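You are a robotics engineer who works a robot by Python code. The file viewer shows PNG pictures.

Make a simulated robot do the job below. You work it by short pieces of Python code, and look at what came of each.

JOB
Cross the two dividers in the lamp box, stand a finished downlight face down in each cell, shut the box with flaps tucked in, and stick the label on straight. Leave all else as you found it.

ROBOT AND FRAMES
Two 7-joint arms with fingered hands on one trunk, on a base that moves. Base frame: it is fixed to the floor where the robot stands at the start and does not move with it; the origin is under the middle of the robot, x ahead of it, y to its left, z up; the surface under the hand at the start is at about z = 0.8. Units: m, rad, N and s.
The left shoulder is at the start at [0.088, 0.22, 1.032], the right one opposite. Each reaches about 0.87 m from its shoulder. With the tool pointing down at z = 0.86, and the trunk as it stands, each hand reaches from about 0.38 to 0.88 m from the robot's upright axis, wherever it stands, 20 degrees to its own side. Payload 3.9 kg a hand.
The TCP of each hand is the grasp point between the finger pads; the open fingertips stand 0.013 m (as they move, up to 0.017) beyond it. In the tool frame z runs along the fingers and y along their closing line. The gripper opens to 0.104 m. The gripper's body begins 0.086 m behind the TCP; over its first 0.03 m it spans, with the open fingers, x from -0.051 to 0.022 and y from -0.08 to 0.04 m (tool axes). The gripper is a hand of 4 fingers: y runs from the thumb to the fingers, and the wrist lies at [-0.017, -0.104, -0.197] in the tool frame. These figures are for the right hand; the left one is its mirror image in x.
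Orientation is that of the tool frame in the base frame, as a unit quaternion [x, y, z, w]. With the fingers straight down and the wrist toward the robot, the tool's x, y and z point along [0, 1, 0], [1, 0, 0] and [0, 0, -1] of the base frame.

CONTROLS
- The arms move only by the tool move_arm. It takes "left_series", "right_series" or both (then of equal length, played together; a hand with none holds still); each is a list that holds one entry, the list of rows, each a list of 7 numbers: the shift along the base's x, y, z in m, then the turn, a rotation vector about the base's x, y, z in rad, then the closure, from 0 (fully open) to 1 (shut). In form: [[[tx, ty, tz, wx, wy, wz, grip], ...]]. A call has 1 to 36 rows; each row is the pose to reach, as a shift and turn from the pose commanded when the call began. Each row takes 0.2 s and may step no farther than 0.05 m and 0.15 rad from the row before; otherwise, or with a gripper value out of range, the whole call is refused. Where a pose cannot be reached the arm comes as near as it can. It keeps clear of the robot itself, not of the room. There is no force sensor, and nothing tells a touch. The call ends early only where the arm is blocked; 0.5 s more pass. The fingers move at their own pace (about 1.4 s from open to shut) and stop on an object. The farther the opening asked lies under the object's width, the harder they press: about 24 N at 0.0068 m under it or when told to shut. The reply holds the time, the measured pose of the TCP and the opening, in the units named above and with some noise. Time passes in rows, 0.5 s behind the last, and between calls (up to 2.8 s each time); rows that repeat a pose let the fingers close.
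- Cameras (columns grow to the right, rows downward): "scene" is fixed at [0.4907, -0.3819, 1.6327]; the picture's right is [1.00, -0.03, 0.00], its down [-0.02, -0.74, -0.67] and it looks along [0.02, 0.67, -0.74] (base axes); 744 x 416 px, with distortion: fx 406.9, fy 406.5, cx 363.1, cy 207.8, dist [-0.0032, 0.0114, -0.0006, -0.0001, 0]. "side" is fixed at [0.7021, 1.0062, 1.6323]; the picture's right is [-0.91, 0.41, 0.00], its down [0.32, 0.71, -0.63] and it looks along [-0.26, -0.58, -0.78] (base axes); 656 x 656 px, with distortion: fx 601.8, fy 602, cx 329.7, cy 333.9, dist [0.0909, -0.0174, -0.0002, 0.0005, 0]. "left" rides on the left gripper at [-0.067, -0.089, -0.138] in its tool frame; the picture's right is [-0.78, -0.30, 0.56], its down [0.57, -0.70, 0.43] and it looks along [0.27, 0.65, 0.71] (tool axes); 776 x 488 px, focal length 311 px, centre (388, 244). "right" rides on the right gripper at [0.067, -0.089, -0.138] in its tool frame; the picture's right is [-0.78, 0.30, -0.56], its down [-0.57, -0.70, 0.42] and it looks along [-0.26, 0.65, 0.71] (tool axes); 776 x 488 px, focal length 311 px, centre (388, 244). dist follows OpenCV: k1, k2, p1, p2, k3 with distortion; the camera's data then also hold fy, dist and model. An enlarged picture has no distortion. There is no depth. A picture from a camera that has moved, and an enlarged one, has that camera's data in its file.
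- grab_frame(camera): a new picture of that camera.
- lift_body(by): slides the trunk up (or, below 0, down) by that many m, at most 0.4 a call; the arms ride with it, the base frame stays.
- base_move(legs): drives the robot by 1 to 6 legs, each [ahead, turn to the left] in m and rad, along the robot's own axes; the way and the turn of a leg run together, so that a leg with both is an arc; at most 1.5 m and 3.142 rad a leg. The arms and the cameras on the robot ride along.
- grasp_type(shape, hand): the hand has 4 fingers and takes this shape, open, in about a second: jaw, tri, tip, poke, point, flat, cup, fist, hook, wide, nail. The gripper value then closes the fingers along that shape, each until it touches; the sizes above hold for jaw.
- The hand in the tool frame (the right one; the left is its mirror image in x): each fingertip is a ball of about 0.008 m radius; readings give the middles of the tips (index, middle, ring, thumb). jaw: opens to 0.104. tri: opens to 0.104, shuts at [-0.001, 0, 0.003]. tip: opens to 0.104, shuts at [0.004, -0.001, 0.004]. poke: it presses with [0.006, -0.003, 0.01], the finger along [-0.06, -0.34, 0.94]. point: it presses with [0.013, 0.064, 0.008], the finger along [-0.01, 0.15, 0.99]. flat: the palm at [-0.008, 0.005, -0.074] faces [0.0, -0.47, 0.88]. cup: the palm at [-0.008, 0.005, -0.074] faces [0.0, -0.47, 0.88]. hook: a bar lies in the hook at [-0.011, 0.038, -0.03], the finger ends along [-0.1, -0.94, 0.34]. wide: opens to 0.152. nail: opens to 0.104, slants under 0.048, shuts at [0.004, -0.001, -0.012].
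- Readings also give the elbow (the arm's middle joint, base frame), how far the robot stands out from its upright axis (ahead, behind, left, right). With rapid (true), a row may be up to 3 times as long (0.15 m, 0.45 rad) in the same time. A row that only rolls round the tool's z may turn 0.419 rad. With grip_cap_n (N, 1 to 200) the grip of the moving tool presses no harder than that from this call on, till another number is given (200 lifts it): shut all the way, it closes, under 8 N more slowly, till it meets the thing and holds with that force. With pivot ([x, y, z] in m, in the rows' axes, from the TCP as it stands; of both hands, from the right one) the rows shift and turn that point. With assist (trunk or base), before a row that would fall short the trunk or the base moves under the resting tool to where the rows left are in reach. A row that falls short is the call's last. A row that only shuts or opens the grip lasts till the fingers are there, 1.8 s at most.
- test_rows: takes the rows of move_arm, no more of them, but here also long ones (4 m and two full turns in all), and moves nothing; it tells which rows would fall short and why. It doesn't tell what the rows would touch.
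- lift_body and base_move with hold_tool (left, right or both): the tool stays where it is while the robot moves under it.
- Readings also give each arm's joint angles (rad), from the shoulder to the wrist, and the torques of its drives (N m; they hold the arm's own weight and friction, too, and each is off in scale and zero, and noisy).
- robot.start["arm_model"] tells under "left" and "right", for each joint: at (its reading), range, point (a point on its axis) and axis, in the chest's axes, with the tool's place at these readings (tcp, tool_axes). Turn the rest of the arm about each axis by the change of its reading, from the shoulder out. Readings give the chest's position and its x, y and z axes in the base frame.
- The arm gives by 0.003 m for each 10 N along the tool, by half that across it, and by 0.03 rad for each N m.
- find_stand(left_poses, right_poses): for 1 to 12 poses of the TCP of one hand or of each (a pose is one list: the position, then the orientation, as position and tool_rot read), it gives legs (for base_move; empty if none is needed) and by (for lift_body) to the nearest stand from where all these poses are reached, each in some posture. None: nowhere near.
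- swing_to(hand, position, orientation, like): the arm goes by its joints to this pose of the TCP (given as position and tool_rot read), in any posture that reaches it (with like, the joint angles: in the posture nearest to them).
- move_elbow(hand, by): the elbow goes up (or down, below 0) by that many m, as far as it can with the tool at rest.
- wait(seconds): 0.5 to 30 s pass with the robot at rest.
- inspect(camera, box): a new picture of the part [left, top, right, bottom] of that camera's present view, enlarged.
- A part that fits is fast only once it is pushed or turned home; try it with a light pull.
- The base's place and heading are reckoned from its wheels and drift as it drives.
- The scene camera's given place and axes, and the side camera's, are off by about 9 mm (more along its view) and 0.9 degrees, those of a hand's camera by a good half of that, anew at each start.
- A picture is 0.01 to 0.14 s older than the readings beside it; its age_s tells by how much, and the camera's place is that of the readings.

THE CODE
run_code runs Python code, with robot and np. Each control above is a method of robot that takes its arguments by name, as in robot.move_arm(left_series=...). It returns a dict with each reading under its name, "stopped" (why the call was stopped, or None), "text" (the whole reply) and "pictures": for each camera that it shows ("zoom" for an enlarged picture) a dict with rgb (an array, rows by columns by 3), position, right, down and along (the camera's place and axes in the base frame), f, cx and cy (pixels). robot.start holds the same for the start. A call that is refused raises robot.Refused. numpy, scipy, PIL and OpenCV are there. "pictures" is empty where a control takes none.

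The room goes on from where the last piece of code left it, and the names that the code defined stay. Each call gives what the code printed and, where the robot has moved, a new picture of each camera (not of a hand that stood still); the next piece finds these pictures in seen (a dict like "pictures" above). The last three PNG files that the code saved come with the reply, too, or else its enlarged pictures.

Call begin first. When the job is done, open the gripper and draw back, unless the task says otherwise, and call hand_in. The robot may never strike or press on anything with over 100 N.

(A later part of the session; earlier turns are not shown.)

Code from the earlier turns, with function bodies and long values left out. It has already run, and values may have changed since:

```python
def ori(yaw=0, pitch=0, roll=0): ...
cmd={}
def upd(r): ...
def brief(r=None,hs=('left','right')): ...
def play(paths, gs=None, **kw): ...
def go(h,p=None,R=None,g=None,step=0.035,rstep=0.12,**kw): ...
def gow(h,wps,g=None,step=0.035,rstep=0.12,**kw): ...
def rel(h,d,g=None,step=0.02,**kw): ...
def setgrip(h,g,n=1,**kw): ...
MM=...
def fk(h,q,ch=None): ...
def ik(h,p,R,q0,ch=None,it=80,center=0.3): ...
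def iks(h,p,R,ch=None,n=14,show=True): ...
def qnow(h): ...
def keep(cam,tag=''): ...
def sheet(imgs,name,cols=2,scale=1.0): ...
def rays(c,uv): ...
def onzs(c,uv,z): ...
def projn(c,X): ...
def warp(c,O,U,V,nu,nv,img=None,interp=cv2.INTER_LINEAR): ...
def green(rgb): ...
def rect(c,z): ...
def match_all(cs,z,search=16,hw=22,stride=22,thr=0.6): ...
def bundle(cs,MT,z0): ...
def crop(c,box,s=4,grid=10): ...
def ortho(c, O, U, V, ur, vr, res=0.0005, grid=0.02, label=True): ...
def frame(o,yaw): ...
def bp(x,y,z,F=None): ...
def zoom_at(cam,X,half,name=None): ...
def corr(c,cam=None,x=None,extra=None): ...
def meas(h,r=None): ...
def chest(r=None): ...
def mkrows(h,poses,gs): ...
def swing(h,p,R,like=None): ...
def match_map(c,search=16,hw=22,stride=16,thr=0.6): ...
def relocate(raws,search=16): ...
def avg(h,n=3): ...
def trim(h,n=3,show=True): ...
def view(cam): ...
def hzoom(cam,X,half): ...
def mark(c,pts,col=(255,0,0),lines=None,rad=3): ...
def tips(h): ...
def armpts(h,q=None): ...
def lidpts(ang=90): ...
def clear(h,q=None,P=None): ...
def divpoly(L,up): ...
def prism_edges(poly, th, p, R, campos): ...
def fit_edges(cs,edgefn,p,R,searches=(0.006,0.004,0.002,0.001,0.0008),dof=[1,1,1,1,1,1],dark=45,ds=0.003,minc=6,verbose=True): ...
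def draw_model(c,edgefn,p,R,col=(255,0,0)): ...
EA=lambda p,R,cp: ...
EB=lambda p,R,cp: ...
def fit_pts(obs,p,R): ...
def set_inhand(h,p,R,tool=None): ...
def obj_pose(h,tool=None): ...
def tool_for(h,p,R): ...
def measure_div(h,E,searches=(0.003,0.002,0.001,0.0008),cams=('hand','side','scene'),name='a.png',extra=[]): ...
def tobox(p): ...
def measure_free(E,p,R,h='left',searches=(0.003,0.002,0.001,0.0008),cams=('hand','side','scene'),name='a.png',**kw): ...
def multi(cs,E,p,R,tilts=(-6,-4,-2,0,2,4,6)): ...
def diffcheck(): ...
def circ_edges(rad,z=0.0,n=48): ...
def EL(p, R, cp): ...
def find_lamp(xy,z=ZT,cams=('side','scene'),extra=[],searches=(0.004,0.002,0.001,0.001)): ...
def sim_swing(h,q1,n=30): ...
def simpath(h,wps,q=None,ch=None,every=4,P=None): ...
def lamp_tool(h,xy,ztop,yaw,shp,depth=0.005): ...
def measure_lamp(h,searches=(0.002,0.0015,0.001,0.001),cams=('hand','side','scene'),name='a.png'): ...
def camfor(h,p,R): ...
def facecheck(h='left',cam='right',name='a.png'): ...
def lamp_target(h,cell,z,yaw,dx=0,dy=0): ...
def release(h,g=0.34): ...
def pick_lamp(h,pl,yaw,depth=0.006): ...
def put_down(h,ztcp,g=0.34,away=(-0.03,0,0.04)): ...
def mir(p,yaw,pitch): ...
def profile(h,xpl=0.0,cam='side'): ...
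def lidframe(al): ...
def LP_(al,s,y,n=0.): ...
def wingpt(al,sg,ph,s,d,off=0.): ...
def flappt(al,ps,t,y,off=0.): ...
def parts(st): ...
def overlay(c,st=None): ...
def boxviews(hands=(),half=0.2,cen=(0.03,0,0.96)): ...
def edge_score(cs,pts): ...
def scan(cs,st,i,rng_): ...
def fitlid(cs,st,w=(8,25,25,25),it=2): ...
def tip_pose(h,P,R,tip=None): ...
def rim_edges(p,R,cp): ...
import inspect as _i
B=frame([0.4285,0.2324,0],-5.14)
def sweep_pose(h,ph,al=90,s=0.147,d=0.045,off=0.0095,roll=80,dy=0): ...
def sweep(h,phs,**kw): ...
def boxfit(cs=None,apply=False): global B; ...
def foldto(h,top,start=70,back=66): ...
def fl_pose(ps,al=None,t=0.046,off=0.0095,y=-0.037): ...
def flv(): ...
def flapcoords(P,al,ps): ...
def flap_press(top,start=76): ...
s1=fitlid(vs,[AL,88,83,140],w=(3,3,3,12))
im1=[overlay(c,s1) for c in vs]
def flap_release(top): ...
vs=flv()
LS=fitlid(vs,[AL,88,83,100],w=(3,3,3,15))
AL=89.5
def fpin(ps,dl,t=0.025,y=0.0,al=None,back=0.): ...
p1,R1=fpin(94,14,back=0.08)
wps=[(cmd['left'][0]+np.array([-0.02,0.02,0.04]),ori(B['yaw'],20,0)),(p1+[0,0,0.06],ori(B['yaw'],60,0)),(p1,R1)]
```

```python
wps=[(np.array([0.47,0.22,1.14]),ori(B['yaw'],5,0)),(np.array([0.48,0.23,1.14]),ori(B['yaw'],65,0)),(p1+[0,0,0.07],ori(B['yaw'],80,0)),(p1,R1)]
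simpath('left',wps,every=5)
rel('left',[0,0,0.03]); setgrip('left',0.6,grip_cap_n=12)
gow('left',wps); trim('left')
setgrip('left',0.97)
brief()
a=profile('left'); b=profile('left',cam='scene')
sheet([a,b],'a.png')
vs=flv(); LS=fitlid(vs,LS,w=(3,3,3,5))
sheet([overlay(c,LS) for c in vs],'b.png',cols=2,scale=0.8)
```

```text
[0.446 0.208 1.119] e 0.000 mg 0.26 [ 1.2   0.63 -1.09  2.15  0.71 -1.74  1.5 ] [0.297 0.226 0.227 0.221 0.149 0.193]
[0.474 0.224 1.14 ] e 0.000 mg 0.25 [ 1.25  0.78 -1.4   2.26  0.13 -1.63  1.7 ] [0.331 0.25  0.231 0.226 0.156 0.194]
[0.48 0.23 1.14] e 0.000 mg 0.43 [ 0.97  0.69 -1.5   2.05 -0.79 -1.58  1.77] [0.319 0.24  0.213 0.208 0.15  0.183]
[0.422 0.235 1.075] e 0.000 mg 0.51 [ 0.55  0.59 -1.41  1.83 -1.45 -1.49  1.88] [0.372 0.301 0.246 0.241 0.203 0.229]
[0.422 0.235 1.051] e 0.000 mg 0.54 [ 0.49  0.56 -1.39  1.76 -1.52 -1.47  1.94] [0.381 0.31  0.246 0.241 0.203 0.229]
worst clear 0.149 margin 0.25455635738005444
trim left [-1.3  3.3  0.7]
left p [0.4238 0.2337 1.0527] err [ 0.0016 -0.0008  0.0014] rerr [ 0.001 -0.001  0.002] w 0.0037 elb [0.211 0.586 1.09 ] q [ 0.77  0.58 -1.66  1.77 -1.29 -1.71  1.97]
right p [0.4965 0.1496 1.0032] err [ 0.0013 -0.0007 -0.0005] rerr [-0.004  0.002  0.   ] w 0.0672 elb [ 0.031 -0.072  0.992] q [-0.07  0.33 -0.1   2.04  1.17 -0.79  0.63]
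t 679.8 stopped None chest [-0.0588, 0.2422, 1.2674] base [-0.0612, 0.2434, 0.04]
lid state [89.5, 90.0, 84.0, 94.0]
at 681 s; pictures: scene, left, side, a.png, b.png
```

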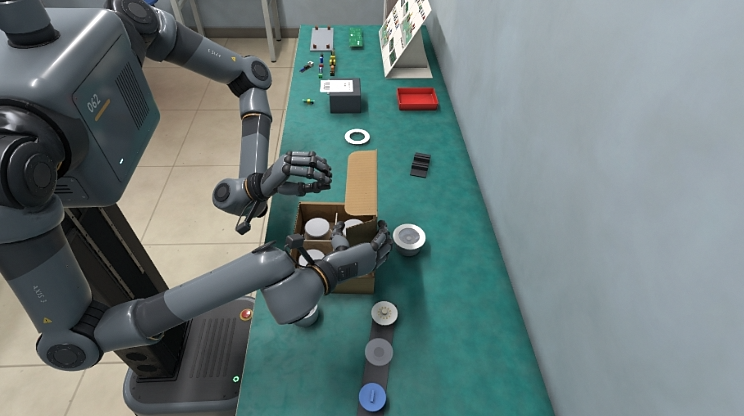

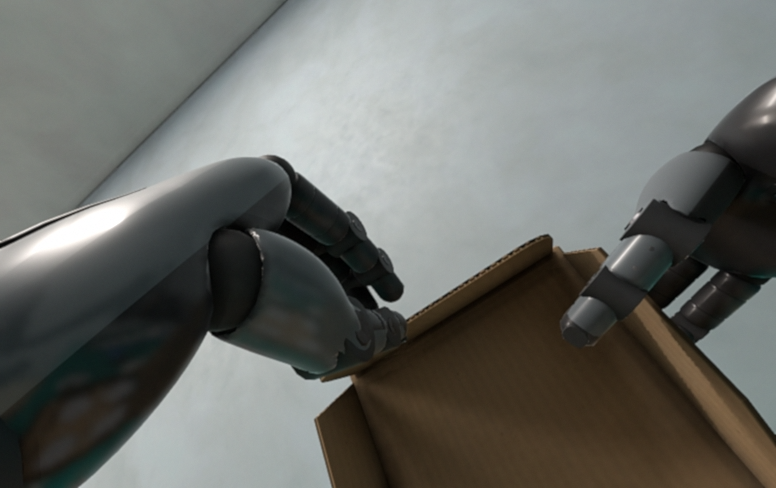

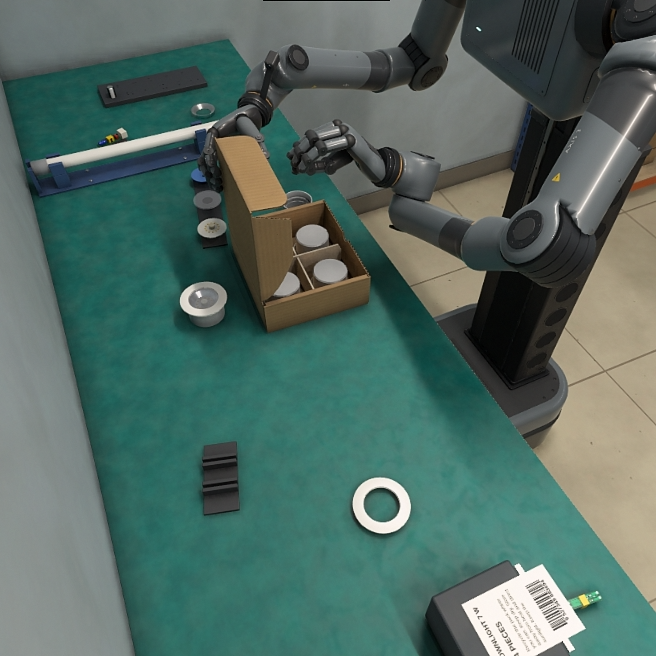

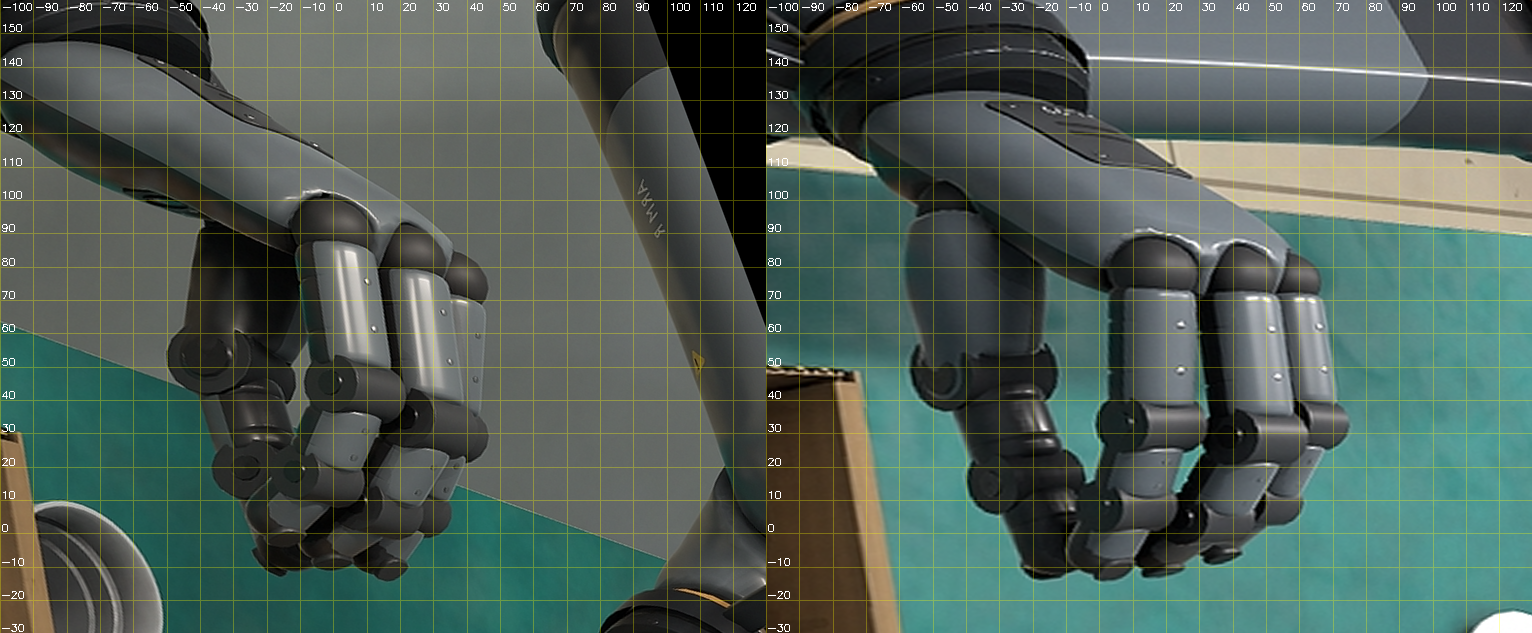

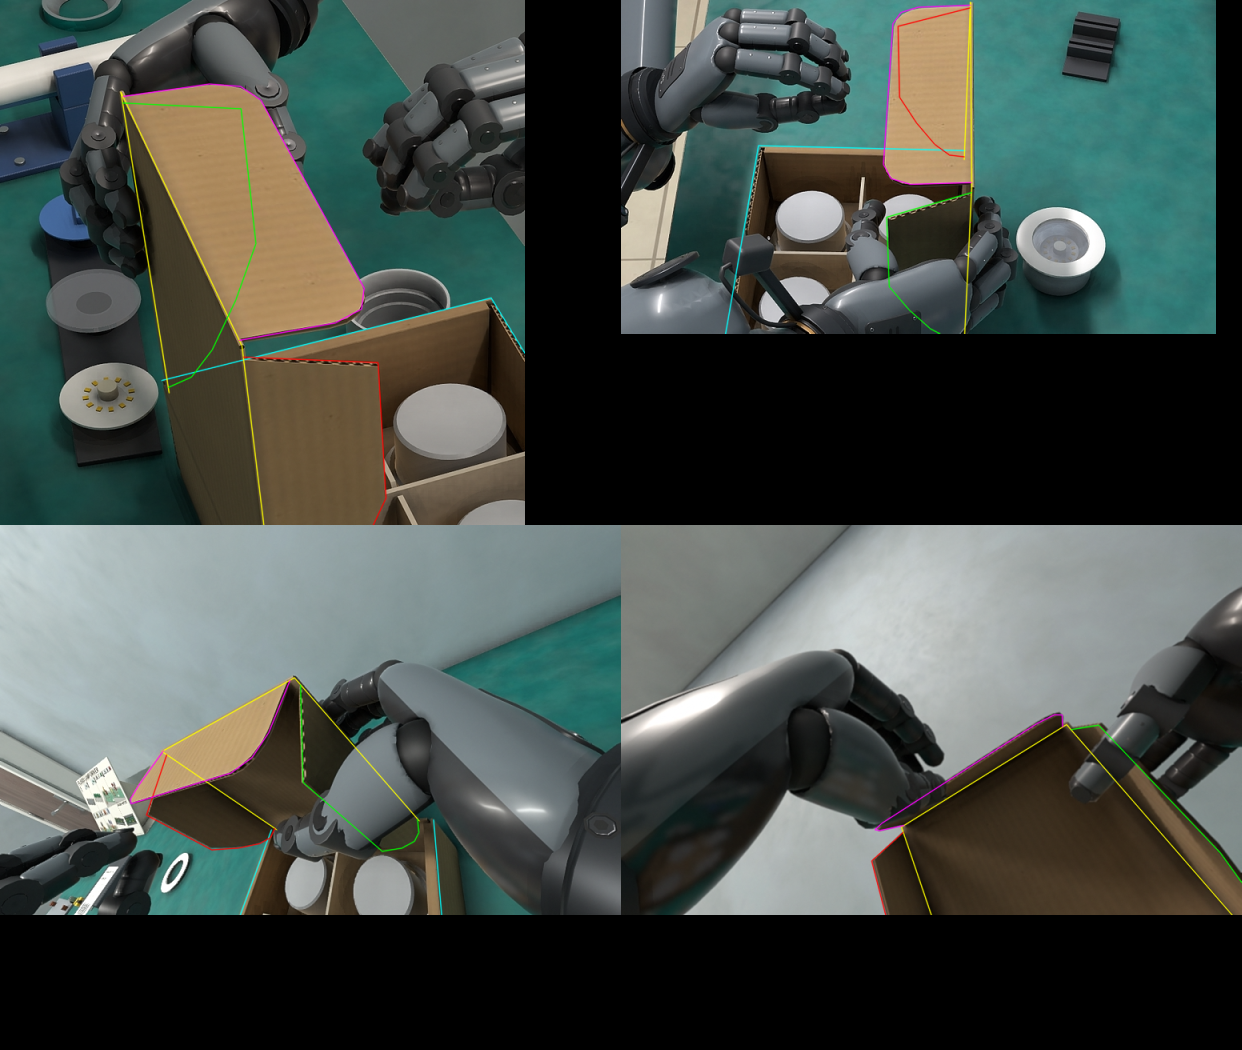

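```python
rel('right',-B['ex']*0.002); setgrip('right',0.0,grip_cap_n=12)
rel('right',-B['ey']*0.09,step=0.02)
setgrip('left',0.68)
vs=flv(); LS=fitlid(vs,LS,w=(3,3,3,5)); AL=LS[0]
go('left',*fpin(LS[3],14,t=0.028,back=0.05),step=0.02)
go('left',*fpin(LS[3],14,t=0.028),step=0.012)
go('left',*fpin(LS[3],24,t=0.028)); trim('left')
setgrip('left',0.9,grip_cap_n=7); setgrip('left',1.0,n=2,grip_cap_n=7)
brief(); vs=flv(); LS=fitlid(vs,LS,w=(3,3,3,10)); print(flapcoords(tips('left'),LS[0],LS[3]))
sheet([overlay(c,LS) for c in vs],'b.png',cols=2)
```

```text
lid state [89.5, 89.0, 82.0, 94.0]
trim left [ 0.4 -1.4 -0.3]
left p [0.4988 0.2317 1.0582] err [-0.0003 -0.0004  0.0002] rerr [ 0.001  0.003 -0.001] w 0.0042 elb [0.222 0.589 1.108] q [ 0.83  0.61 -1.54  1.76 -1.04 -1.51  1.97]
right p [0.49   0.06   1.0048] err [-0.0003 -0.0004  0.0011] rerr [-0.004  0.002  0.   ] w 0.1033 elb [ 0.022 -0.106  1.008] q [-0.11  0.45  0.11  1.99  1.47 -0.9   0.47]
t 691.9 stopped None chest [-0.0596, 0.2428, 1.2678] base [-0.0611, 0.2434, 0.04]
lid state [89.5, 89.0, 83.0, 90.0]
[[ 0.0241 -0.008   0.007 ]
 [ 0.0249  0.0104  0.0076]
 [ 0.0274  0.0303  0.0065]
 [ 0.0327 -0.0008 -0.0084]]
at 692 s; pictures: scene, right, left, side, b.png
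```

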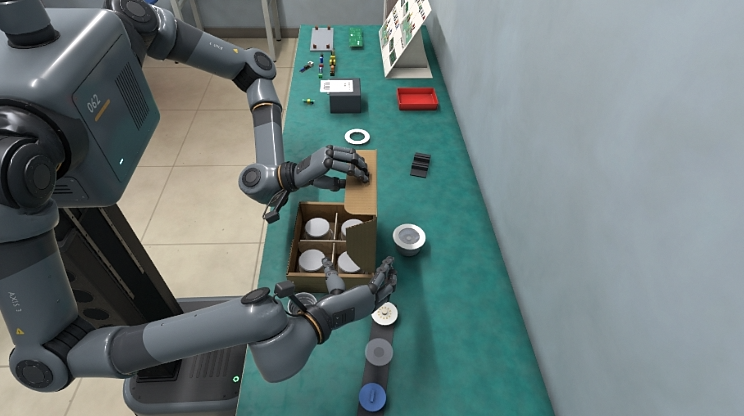

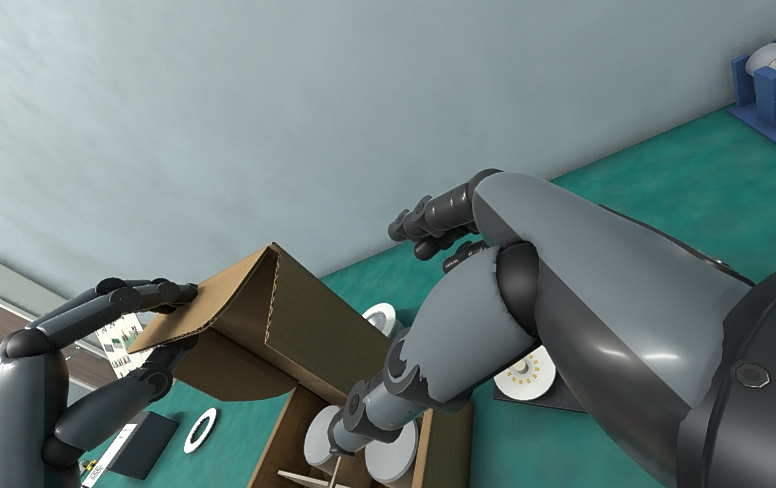

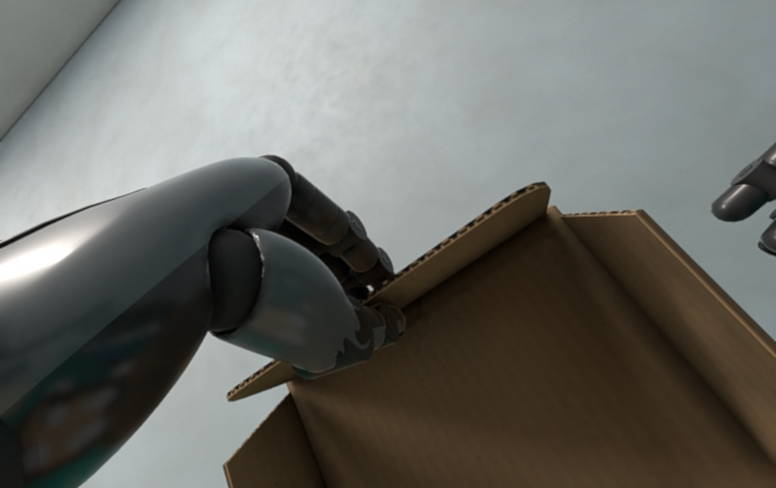

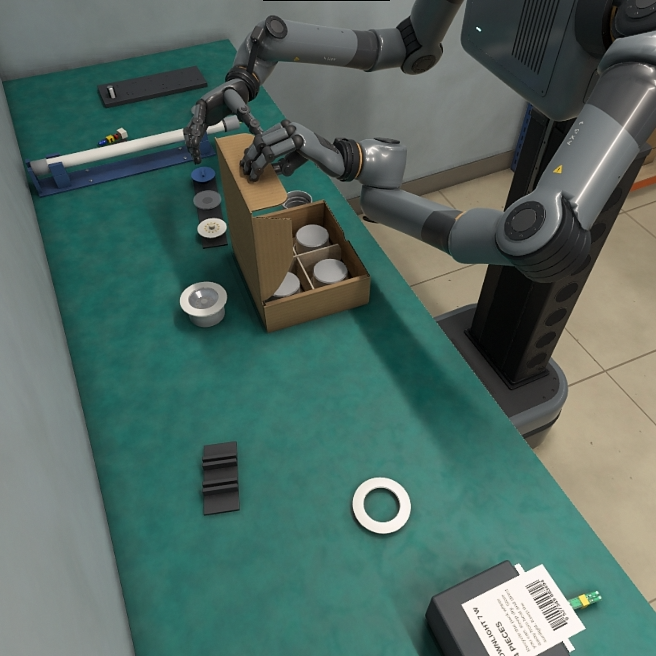

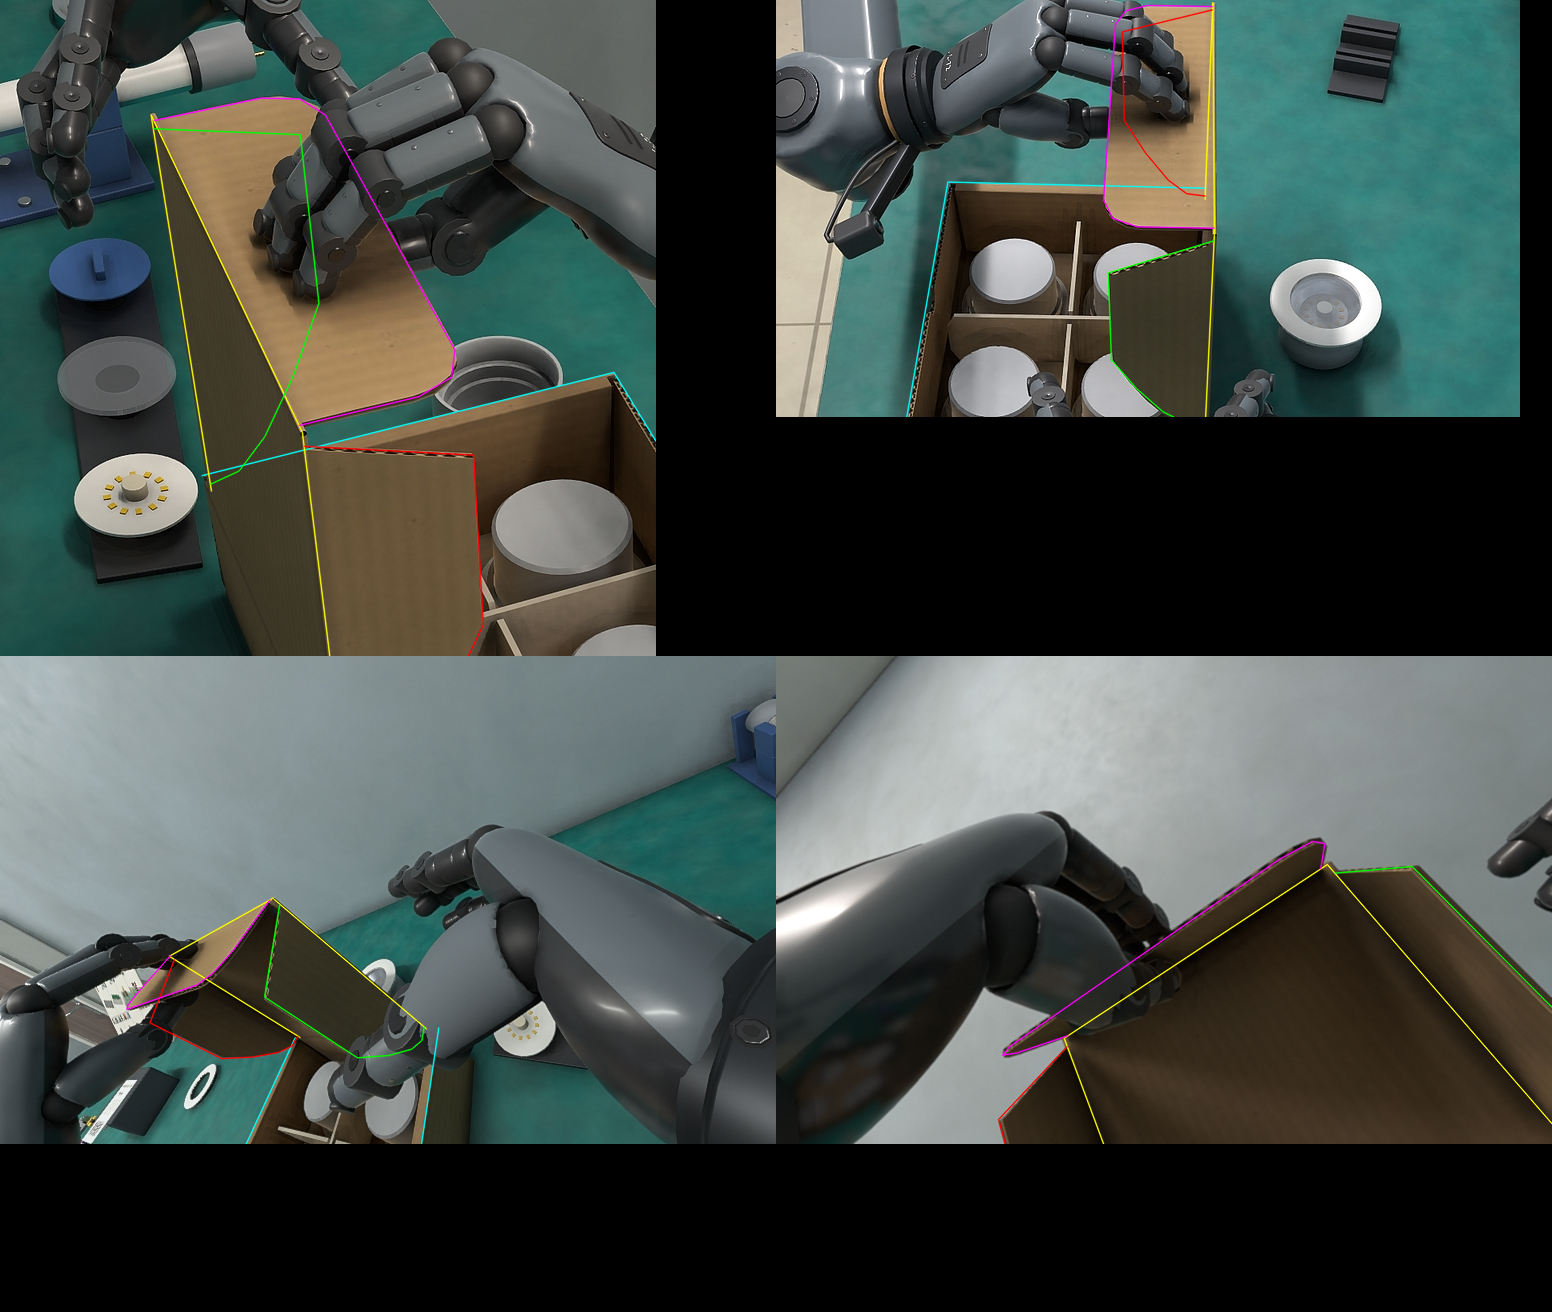

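```python
AL=89.5
setgrip('left',1.0,grip_cap_n=12)
seq=[(90,24),(88,28),(84,30),(80,31),(75,32),(70,33),(65,33),(60,33),(55,33)]
play({'left':[fpin(a,d,t=0.0283) for a,d in seq]})
brief(); boxfit(); vs=flv(); LS=fitlid(vs,[AL,89,83,55],w=(4,3,3,15)); print(flapcoords(tips('left'),LS[0],LS[3]))
sheet([overlay(c,LS) for c in vs],'b.png',cols=2)
```

```text
left p [0.5057 0.2305 1.0827] err [ 0.0001 -0.0014  0.0044] rerr [ 0.005 -0.003 -0.009] w 0.004 elb [0.25  0.582 1.138] q [ 0.92  0.61 -1.14  2.08  0.07 -1.54  1.39]
right p [0.4902 0.06   1.0047] err [-0.0001 -0.0004  0.001 ] rerr [-0.004  0.002  0.   ] w 0.1033 elb [ 0.022 -0.106  1.008] q [-0.11  0.45  0.11  1.99  1.47 -0.9   0.47]
t 694.5 stopped None chest [-0.0594, 0.2427, 1.2673] base [-0.0612, 0.2434, 0.04]
fit n [213, 238] res mm 0.23 p [0.4333 0.2341 0.869 ] rpy [ 0.    0.   -1.91]
lid state [88.5, 89.0, 83.0, 42.0]
[[ 0.0258 -0.0098  0.0082]
 [ 0.025   0.0093  0.0079]
 [ 0.0288  0.0286  0.0088]
 [ 0.0325 -0.0011 -0.0071]]
at 695 s; pictures: scene, left, side, b.png
```

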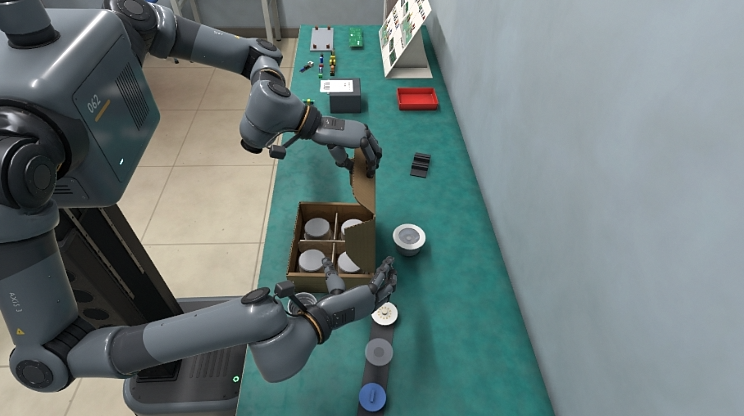

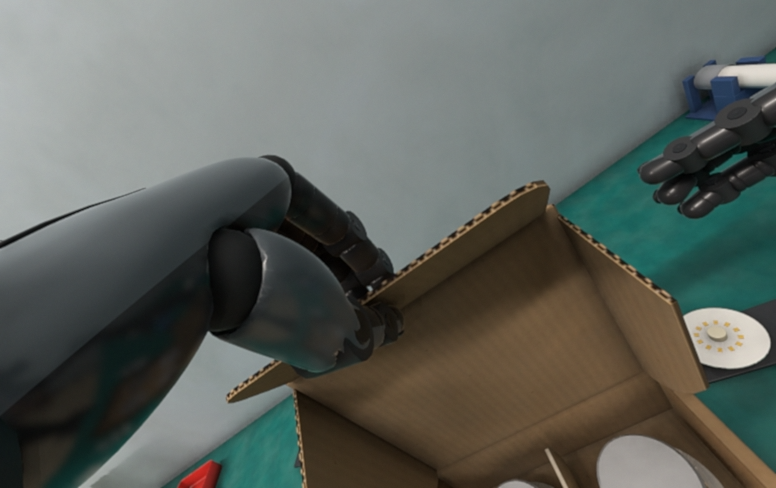

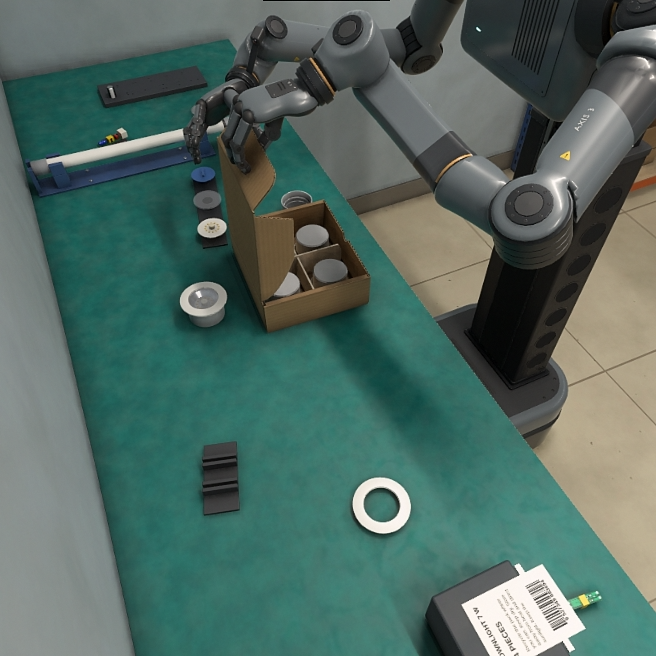

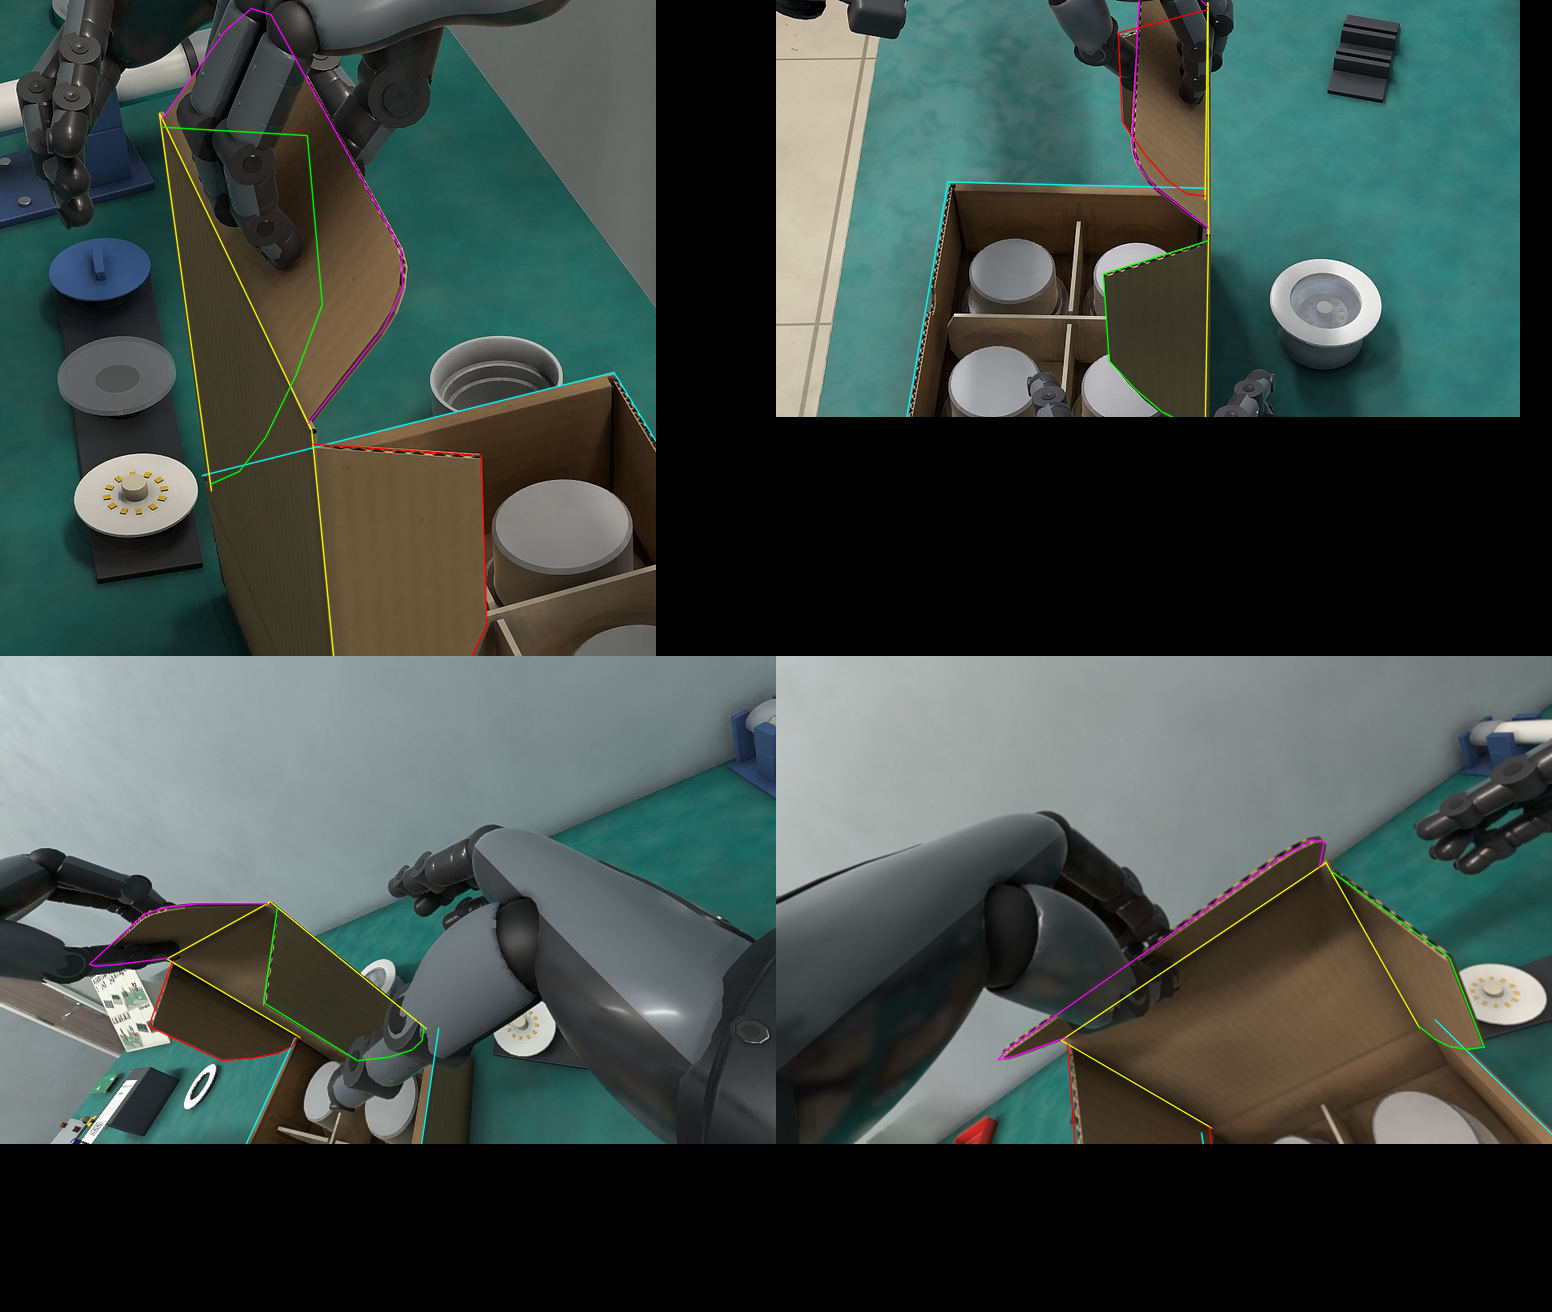

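```python
AL=88.5
seq=[(42,22),(37,22),(32,22),(27,22),(22,22),(17,22),(17,22)]
play({'left':[fpin(a,d,t=0.0288) for a,d in seq]})
brief(); vs=flv(); s1=fitlid(vs,[AL,89,83,17],w=(4,3,3,15)); im1=[overlay(c,s1) for c in vs]
play({'left':[fpin(a,21,t=0.0288) for a in np.arange(22,53,5)]})
setgrip('left',0.62)
vs=flv(); LS=fitlid(vs,[AL,89,83,55],w=(4,3,3,20)); boxfit()
sheet([im1[0],im1[2],overlay(vs[0],LS),overlay(vs[2],LS)],'a.png',cols=2)
```

```text
left p [0.5175 0.2314 1.0904] err [-0.0005 -0.      0.0007] rerr [ 0.003  0.005 -0.009] w 0.0038 elb [0.278 0.543 1.166] q [ 1.05  0.49 -0.91  1.85  0.65 -1.7   1.17]
right p [0.4906 0.0601 1.0046] err [ 0.0003 -0.0003  0.0009] rerr [-0.004  0.002  0.   ] w 0.1033 elb [ 0.022 -0.106  1.008] q [-0.11  0.45  0.11  1.99  1.47 -0.9   0.47]
t 696.3 stopped None chest [-0.0593, 0.2432, 1.2664] base [-0.0612, 0.2434, 0.04]
lid state [89.0, 90.0, 84.0, 16.0]
lid state [90.0, 89.0, 83.0, 44.0]
fit n [212, 250] res mm 0.22 p [0.433  0.2342 0.869 ] rpy [ 0.    0.   -1.92]
at 700 s; pictures: scene, left, side, a.png
```

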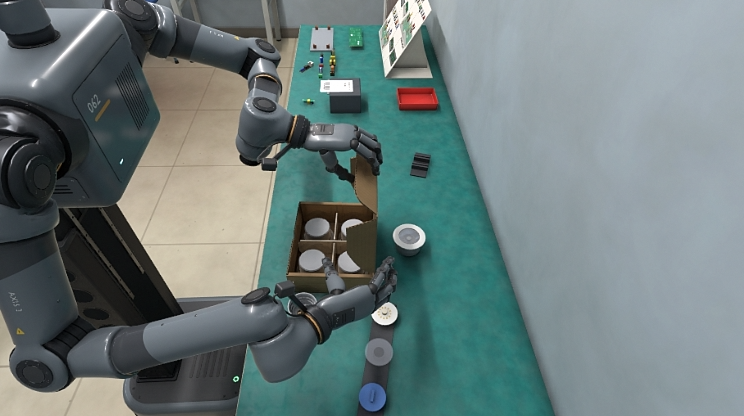

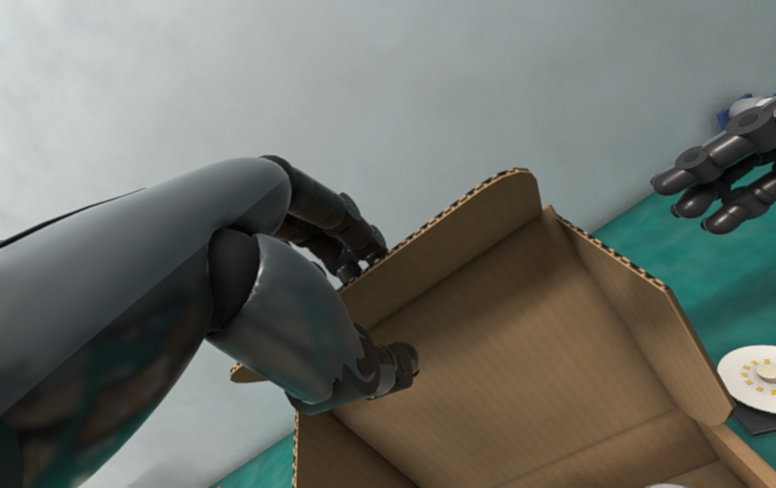

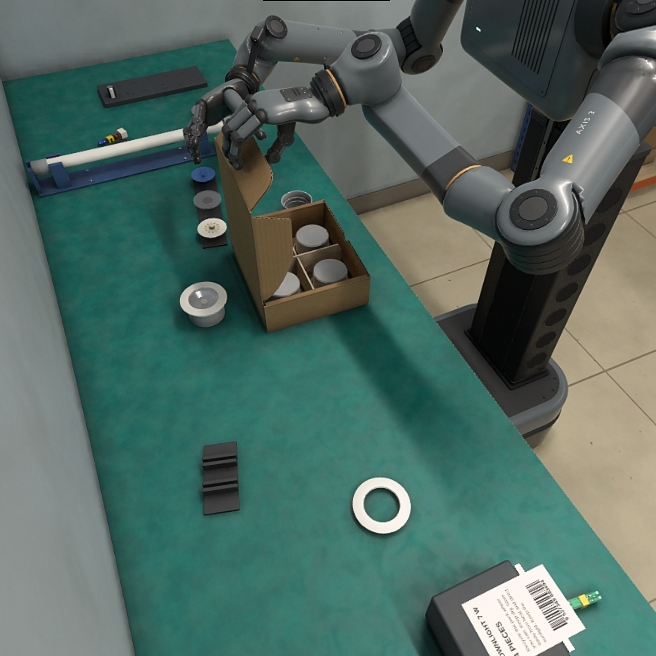

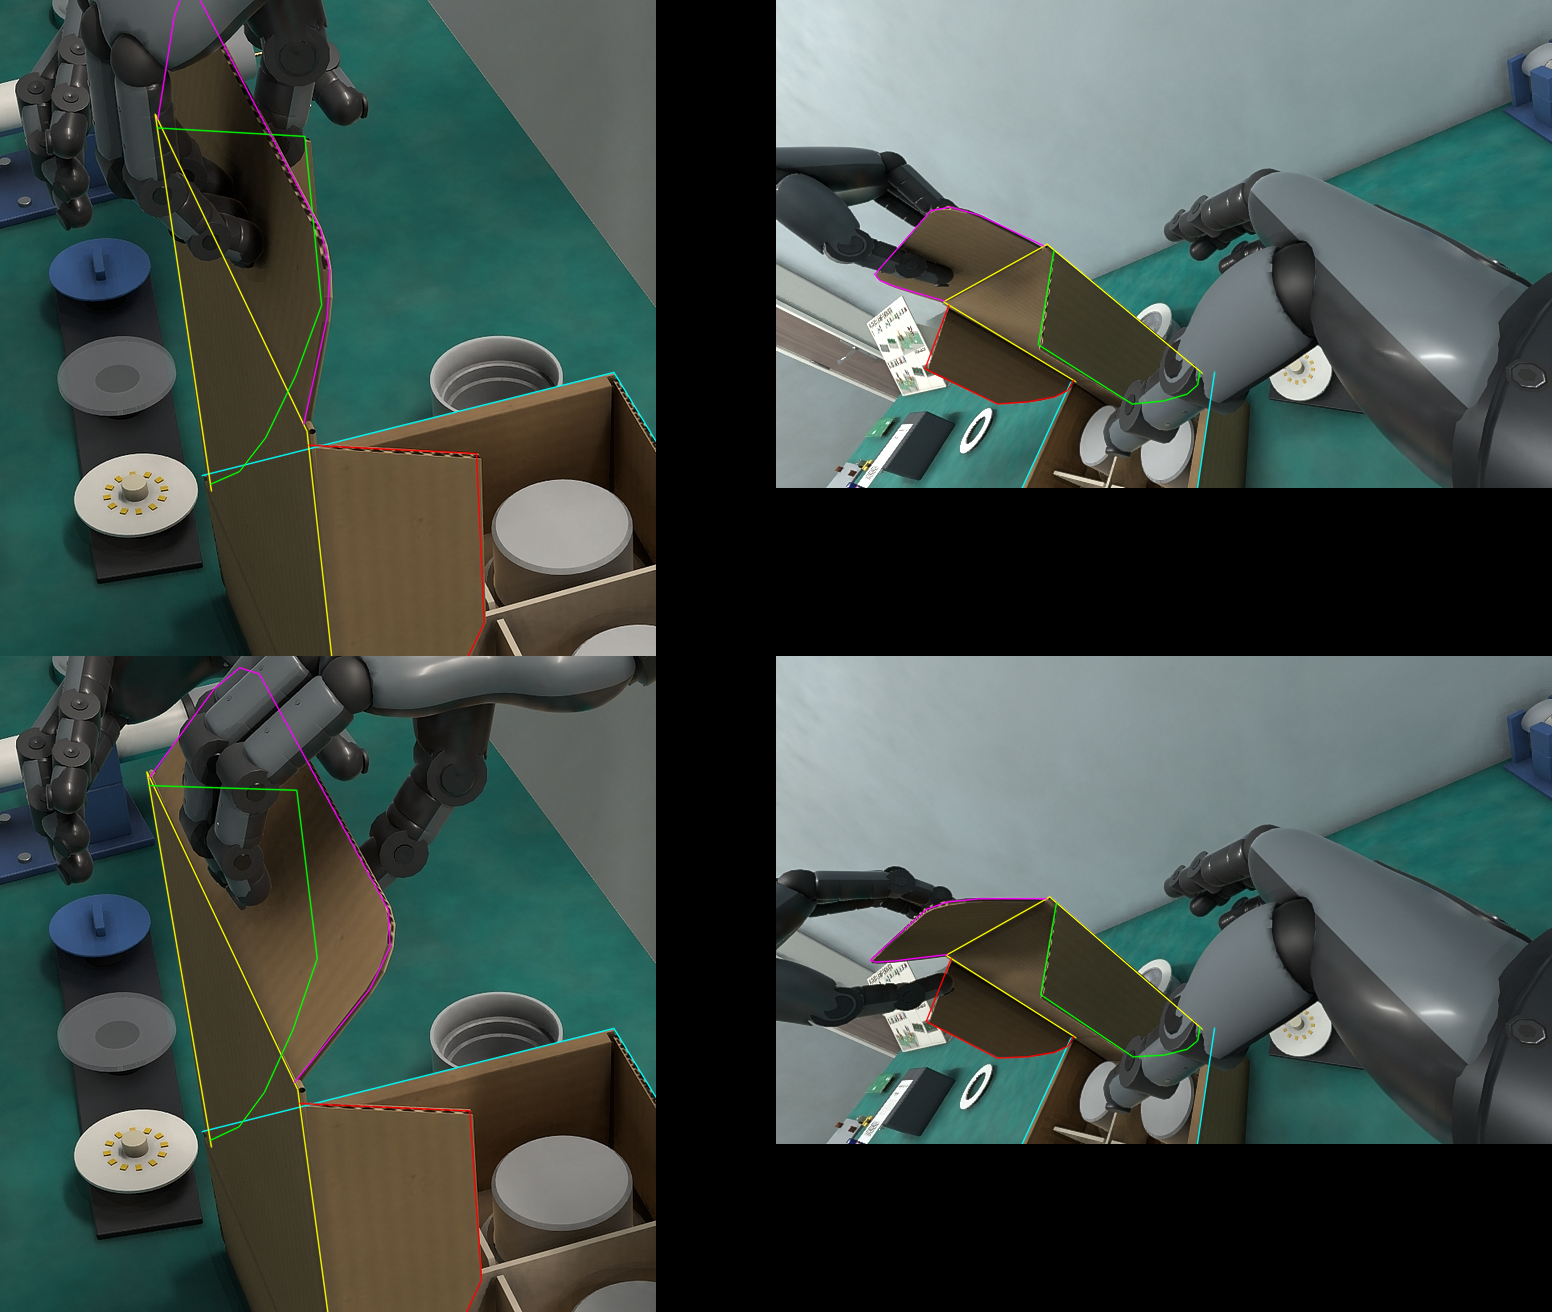

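```python
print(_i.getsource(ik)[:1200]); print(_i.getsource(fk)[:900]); print(MM['left']['rg'])
def lid_pose(al,s,pitch,y=-0.02,yaw=0):
    R=ori(B['yaw']+yaw,pitch,0); return tip_pose('left',LP_(al,s,y,-0.0095),R,tip=[0.0,0.060,0.004])
def tuck_pose(al,ps,s=0.13,t=0.04,y=-0.02,off=0.0095):
    F=LP_(al,s,y,-0.0095); T=flappt(al,ps,t,y,off); d=F-T
    pitch=np.degrees(np.arctan2(d[2],d@B['ex'])); R=ori(B['yaw'],pitch,0)
    w=np.linalg.norm(d)-0.017
    return (F+T)/2-R.apply([0,0,0.0035]),R,1-w/0.104,pitch
for a in [(32,44),(30,44),(30,70),(28,100),(24,101),(15,101)]:
    p,R,g,pi=tuck_pose(*a); print(a,tobox(p),round(g,3),round(pi,1))
wps=[lid_pose(90,0.175,0),lid_pose(70,0.175,0),lid_pose(50,0.17,-5),lid_pose(35,0.15,-14)]+[tuck_pose(*a)[:2] for a in [(30,44),(30,70),(28,100),(24,101),(15,101)]]+[lid_pose(0,0.16,0)]
simpath('left',wps,every=2,P=np.array([[5,5,5.]]))
for yw in (45,60,75,90):
    print(yw); iks('right',bp(0.118,-0.06,0.86),ori(yw,0,0),n=6)
```

```text
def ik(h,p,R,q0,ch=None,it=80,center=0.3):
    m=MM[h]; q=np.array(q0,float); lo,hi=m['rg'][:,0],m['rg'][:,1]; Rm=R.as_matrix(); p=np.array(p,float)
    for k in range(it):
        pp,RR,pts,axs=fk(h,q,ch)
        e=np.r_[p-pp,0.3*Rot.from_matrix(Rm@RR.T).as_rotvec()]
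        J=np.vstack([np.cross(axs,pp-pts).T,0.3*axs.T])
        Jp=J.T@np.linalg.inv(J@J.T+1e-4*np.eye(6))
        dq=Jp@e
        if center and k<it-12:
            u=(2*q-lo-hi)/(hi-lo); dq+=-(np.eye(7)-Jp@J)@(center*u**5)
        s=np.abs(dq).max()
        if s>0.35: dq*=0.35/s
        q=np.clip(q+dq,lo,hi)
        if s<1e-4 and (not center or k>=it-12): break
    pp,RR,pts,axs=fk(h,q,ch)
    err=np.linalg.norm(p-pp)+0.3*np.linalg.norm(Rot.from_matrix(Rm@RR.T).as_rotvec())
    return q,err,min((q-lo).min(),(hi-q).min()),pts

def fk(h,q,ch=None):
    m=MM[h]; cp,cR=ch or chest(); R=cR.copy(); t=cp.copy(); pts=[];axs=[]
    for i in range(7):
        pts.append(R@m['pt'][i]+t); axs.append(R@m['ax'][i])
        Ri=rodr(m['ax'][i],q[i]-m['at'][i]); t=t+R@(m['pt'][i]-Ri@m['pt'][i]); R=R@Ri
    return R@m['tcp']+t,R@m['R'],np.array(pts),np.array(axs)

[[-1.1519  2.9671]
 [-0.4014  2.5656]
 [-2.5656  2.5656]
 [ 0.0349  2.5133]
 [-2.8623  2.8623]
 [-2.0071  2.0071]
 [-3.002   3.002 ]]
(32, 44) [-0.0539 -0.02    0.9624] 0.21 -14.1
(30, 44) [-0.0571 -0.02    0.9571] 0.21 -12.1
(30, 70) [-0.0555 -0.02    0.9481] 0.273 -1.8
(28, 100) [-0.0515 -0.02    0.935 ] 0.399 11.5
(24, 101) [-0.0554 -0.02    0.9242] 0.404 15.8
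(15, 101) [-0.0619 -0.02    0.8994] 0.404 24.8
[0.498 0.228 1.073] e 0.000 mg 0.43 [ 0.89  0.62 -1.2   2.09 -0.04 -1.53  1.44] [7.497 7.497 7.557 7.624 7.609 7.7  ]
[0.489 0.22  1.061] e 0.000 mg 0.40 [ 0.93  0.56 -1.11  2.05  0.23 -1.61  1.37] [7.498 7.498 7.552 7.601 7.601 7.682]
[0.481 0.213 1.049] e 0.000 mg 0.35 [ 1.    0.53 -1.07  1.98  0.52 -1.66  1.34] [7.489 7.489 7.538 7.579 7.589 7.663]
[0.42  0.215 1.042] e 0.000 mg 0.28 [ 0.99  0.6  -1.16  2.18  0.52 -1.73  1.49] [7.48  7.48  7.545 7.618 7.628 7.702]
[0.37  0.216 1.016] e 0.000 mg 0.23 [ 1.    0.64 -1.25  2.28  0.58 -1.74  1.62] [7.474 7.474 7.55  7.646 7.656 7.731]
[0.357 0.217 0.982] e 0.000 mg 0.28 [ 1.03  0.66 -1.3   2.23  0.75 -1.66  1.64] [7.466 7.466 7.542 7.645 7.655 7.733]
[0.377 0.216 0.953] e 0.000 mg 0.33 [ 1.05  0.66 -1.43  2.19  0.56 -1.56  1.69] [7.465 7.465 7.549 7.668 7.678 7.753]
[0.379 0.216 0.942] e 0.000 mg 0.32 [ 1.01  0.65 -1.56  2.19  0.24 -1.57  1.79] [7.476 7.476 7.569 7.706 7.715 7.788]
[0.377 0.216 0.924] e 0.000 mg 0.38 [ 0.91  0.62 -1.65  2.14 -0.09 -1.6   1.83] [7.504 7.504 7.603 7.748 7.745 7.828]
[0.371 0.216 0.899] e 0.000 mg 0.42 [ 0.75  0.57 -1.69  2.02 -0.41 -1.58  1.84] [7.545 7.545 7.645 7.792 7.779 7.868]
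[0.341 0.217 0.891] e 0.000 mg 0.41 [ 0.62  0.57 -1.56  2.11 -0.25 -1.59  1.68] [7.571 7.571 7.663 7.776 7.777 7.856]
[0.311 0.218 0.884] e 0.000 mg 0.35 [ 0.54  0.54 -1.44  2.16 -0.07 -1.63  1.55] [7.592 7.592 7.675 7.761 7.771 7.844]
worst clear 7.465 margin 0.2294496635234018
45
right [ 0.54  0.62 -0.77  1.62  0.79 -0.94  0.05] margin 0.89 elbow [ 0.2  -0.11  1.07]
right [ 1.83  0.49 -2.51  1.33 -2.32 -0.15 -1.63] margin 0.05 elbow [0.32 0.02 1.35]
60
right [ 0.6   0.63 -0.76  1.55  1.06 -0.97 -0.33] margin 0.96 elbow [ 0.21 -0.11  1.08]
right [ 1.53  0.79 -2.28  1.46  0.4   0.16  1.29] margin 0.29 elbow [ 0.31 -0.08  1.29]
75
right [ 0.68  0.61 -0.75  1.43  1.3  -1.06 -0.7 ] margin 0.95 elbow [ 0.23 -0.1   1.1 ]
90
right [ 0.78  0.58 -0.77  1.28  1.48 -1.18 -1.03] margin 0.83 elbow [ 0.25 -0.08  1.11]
at 700 s; pictures: none, as the robot has not moved
```

```python
def lid_pose(al,s,pitch,y=-0.02,off=0.0095):
    R=ori(B['yaw'],pitch,0); return tip_pose('left',LP_(al,s,y,-off),R,tip=[0.0,0.060,0.004])
setgrip('left',0.0)
go('left',*lid_pose(90,0.177,0,off=0.022),step=0.012); trim('left')
go('left',*lid_pose(90,0.177,0,off=0.011),step=0.006)
play({'left':[lid_pose(a,0.177,0) for a in np.arange(88,61,-2.)]})
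brief(); boxfit()
def lv(al): 
    c=tobox(LP_(al,0.1,0,0.02)); return [zoom_at('side',bp(*c),0.15),zoom_at('scene',bp(*c),0.14),view('right'),view('left')]
vs=lv(62); LS=fitlid(vs,[62,89,84,44],w=(5,4,6,6))
sheet([overlay(c,LS) for c in vs],'b.png',cols=2)
```

```text
trim left [-0.6 -0.8  0.8]
left p [0.3984 0.2157 1.0348] err [0.0018 0.0003 0.0001] rerr [ 0.004 -0.004  0.004] w 0.1042 elb [0.239 0.564 1.113] q [ 0.86  0.52 -1.12  2.22  0.38 -1.83  1.43]
right p [0.4905 0.06   1.0046] err [ 0.0002 -0.0004  0.0009] rerr [-0.007  0.003 -0.001] w 0.1033 elb [ 0.019 -0.109  1.007] q [-0.11  0.45  0.11  1.99  1.47 -0.9   0.47]
t 708.7 stopped None chest [-0.0586, 0.2422, 1.2674] base [-0.0612, 0.2434, 0.04]
fit n [159, 154] res mm 0.24 p [0.4328 0.2342 0.869 ] rpy [ 0.  0. -2.]
lid state [63.0, 87.0, 81.0, 41.0]
at 709 s; pictures: scene, left, side, b.png
```

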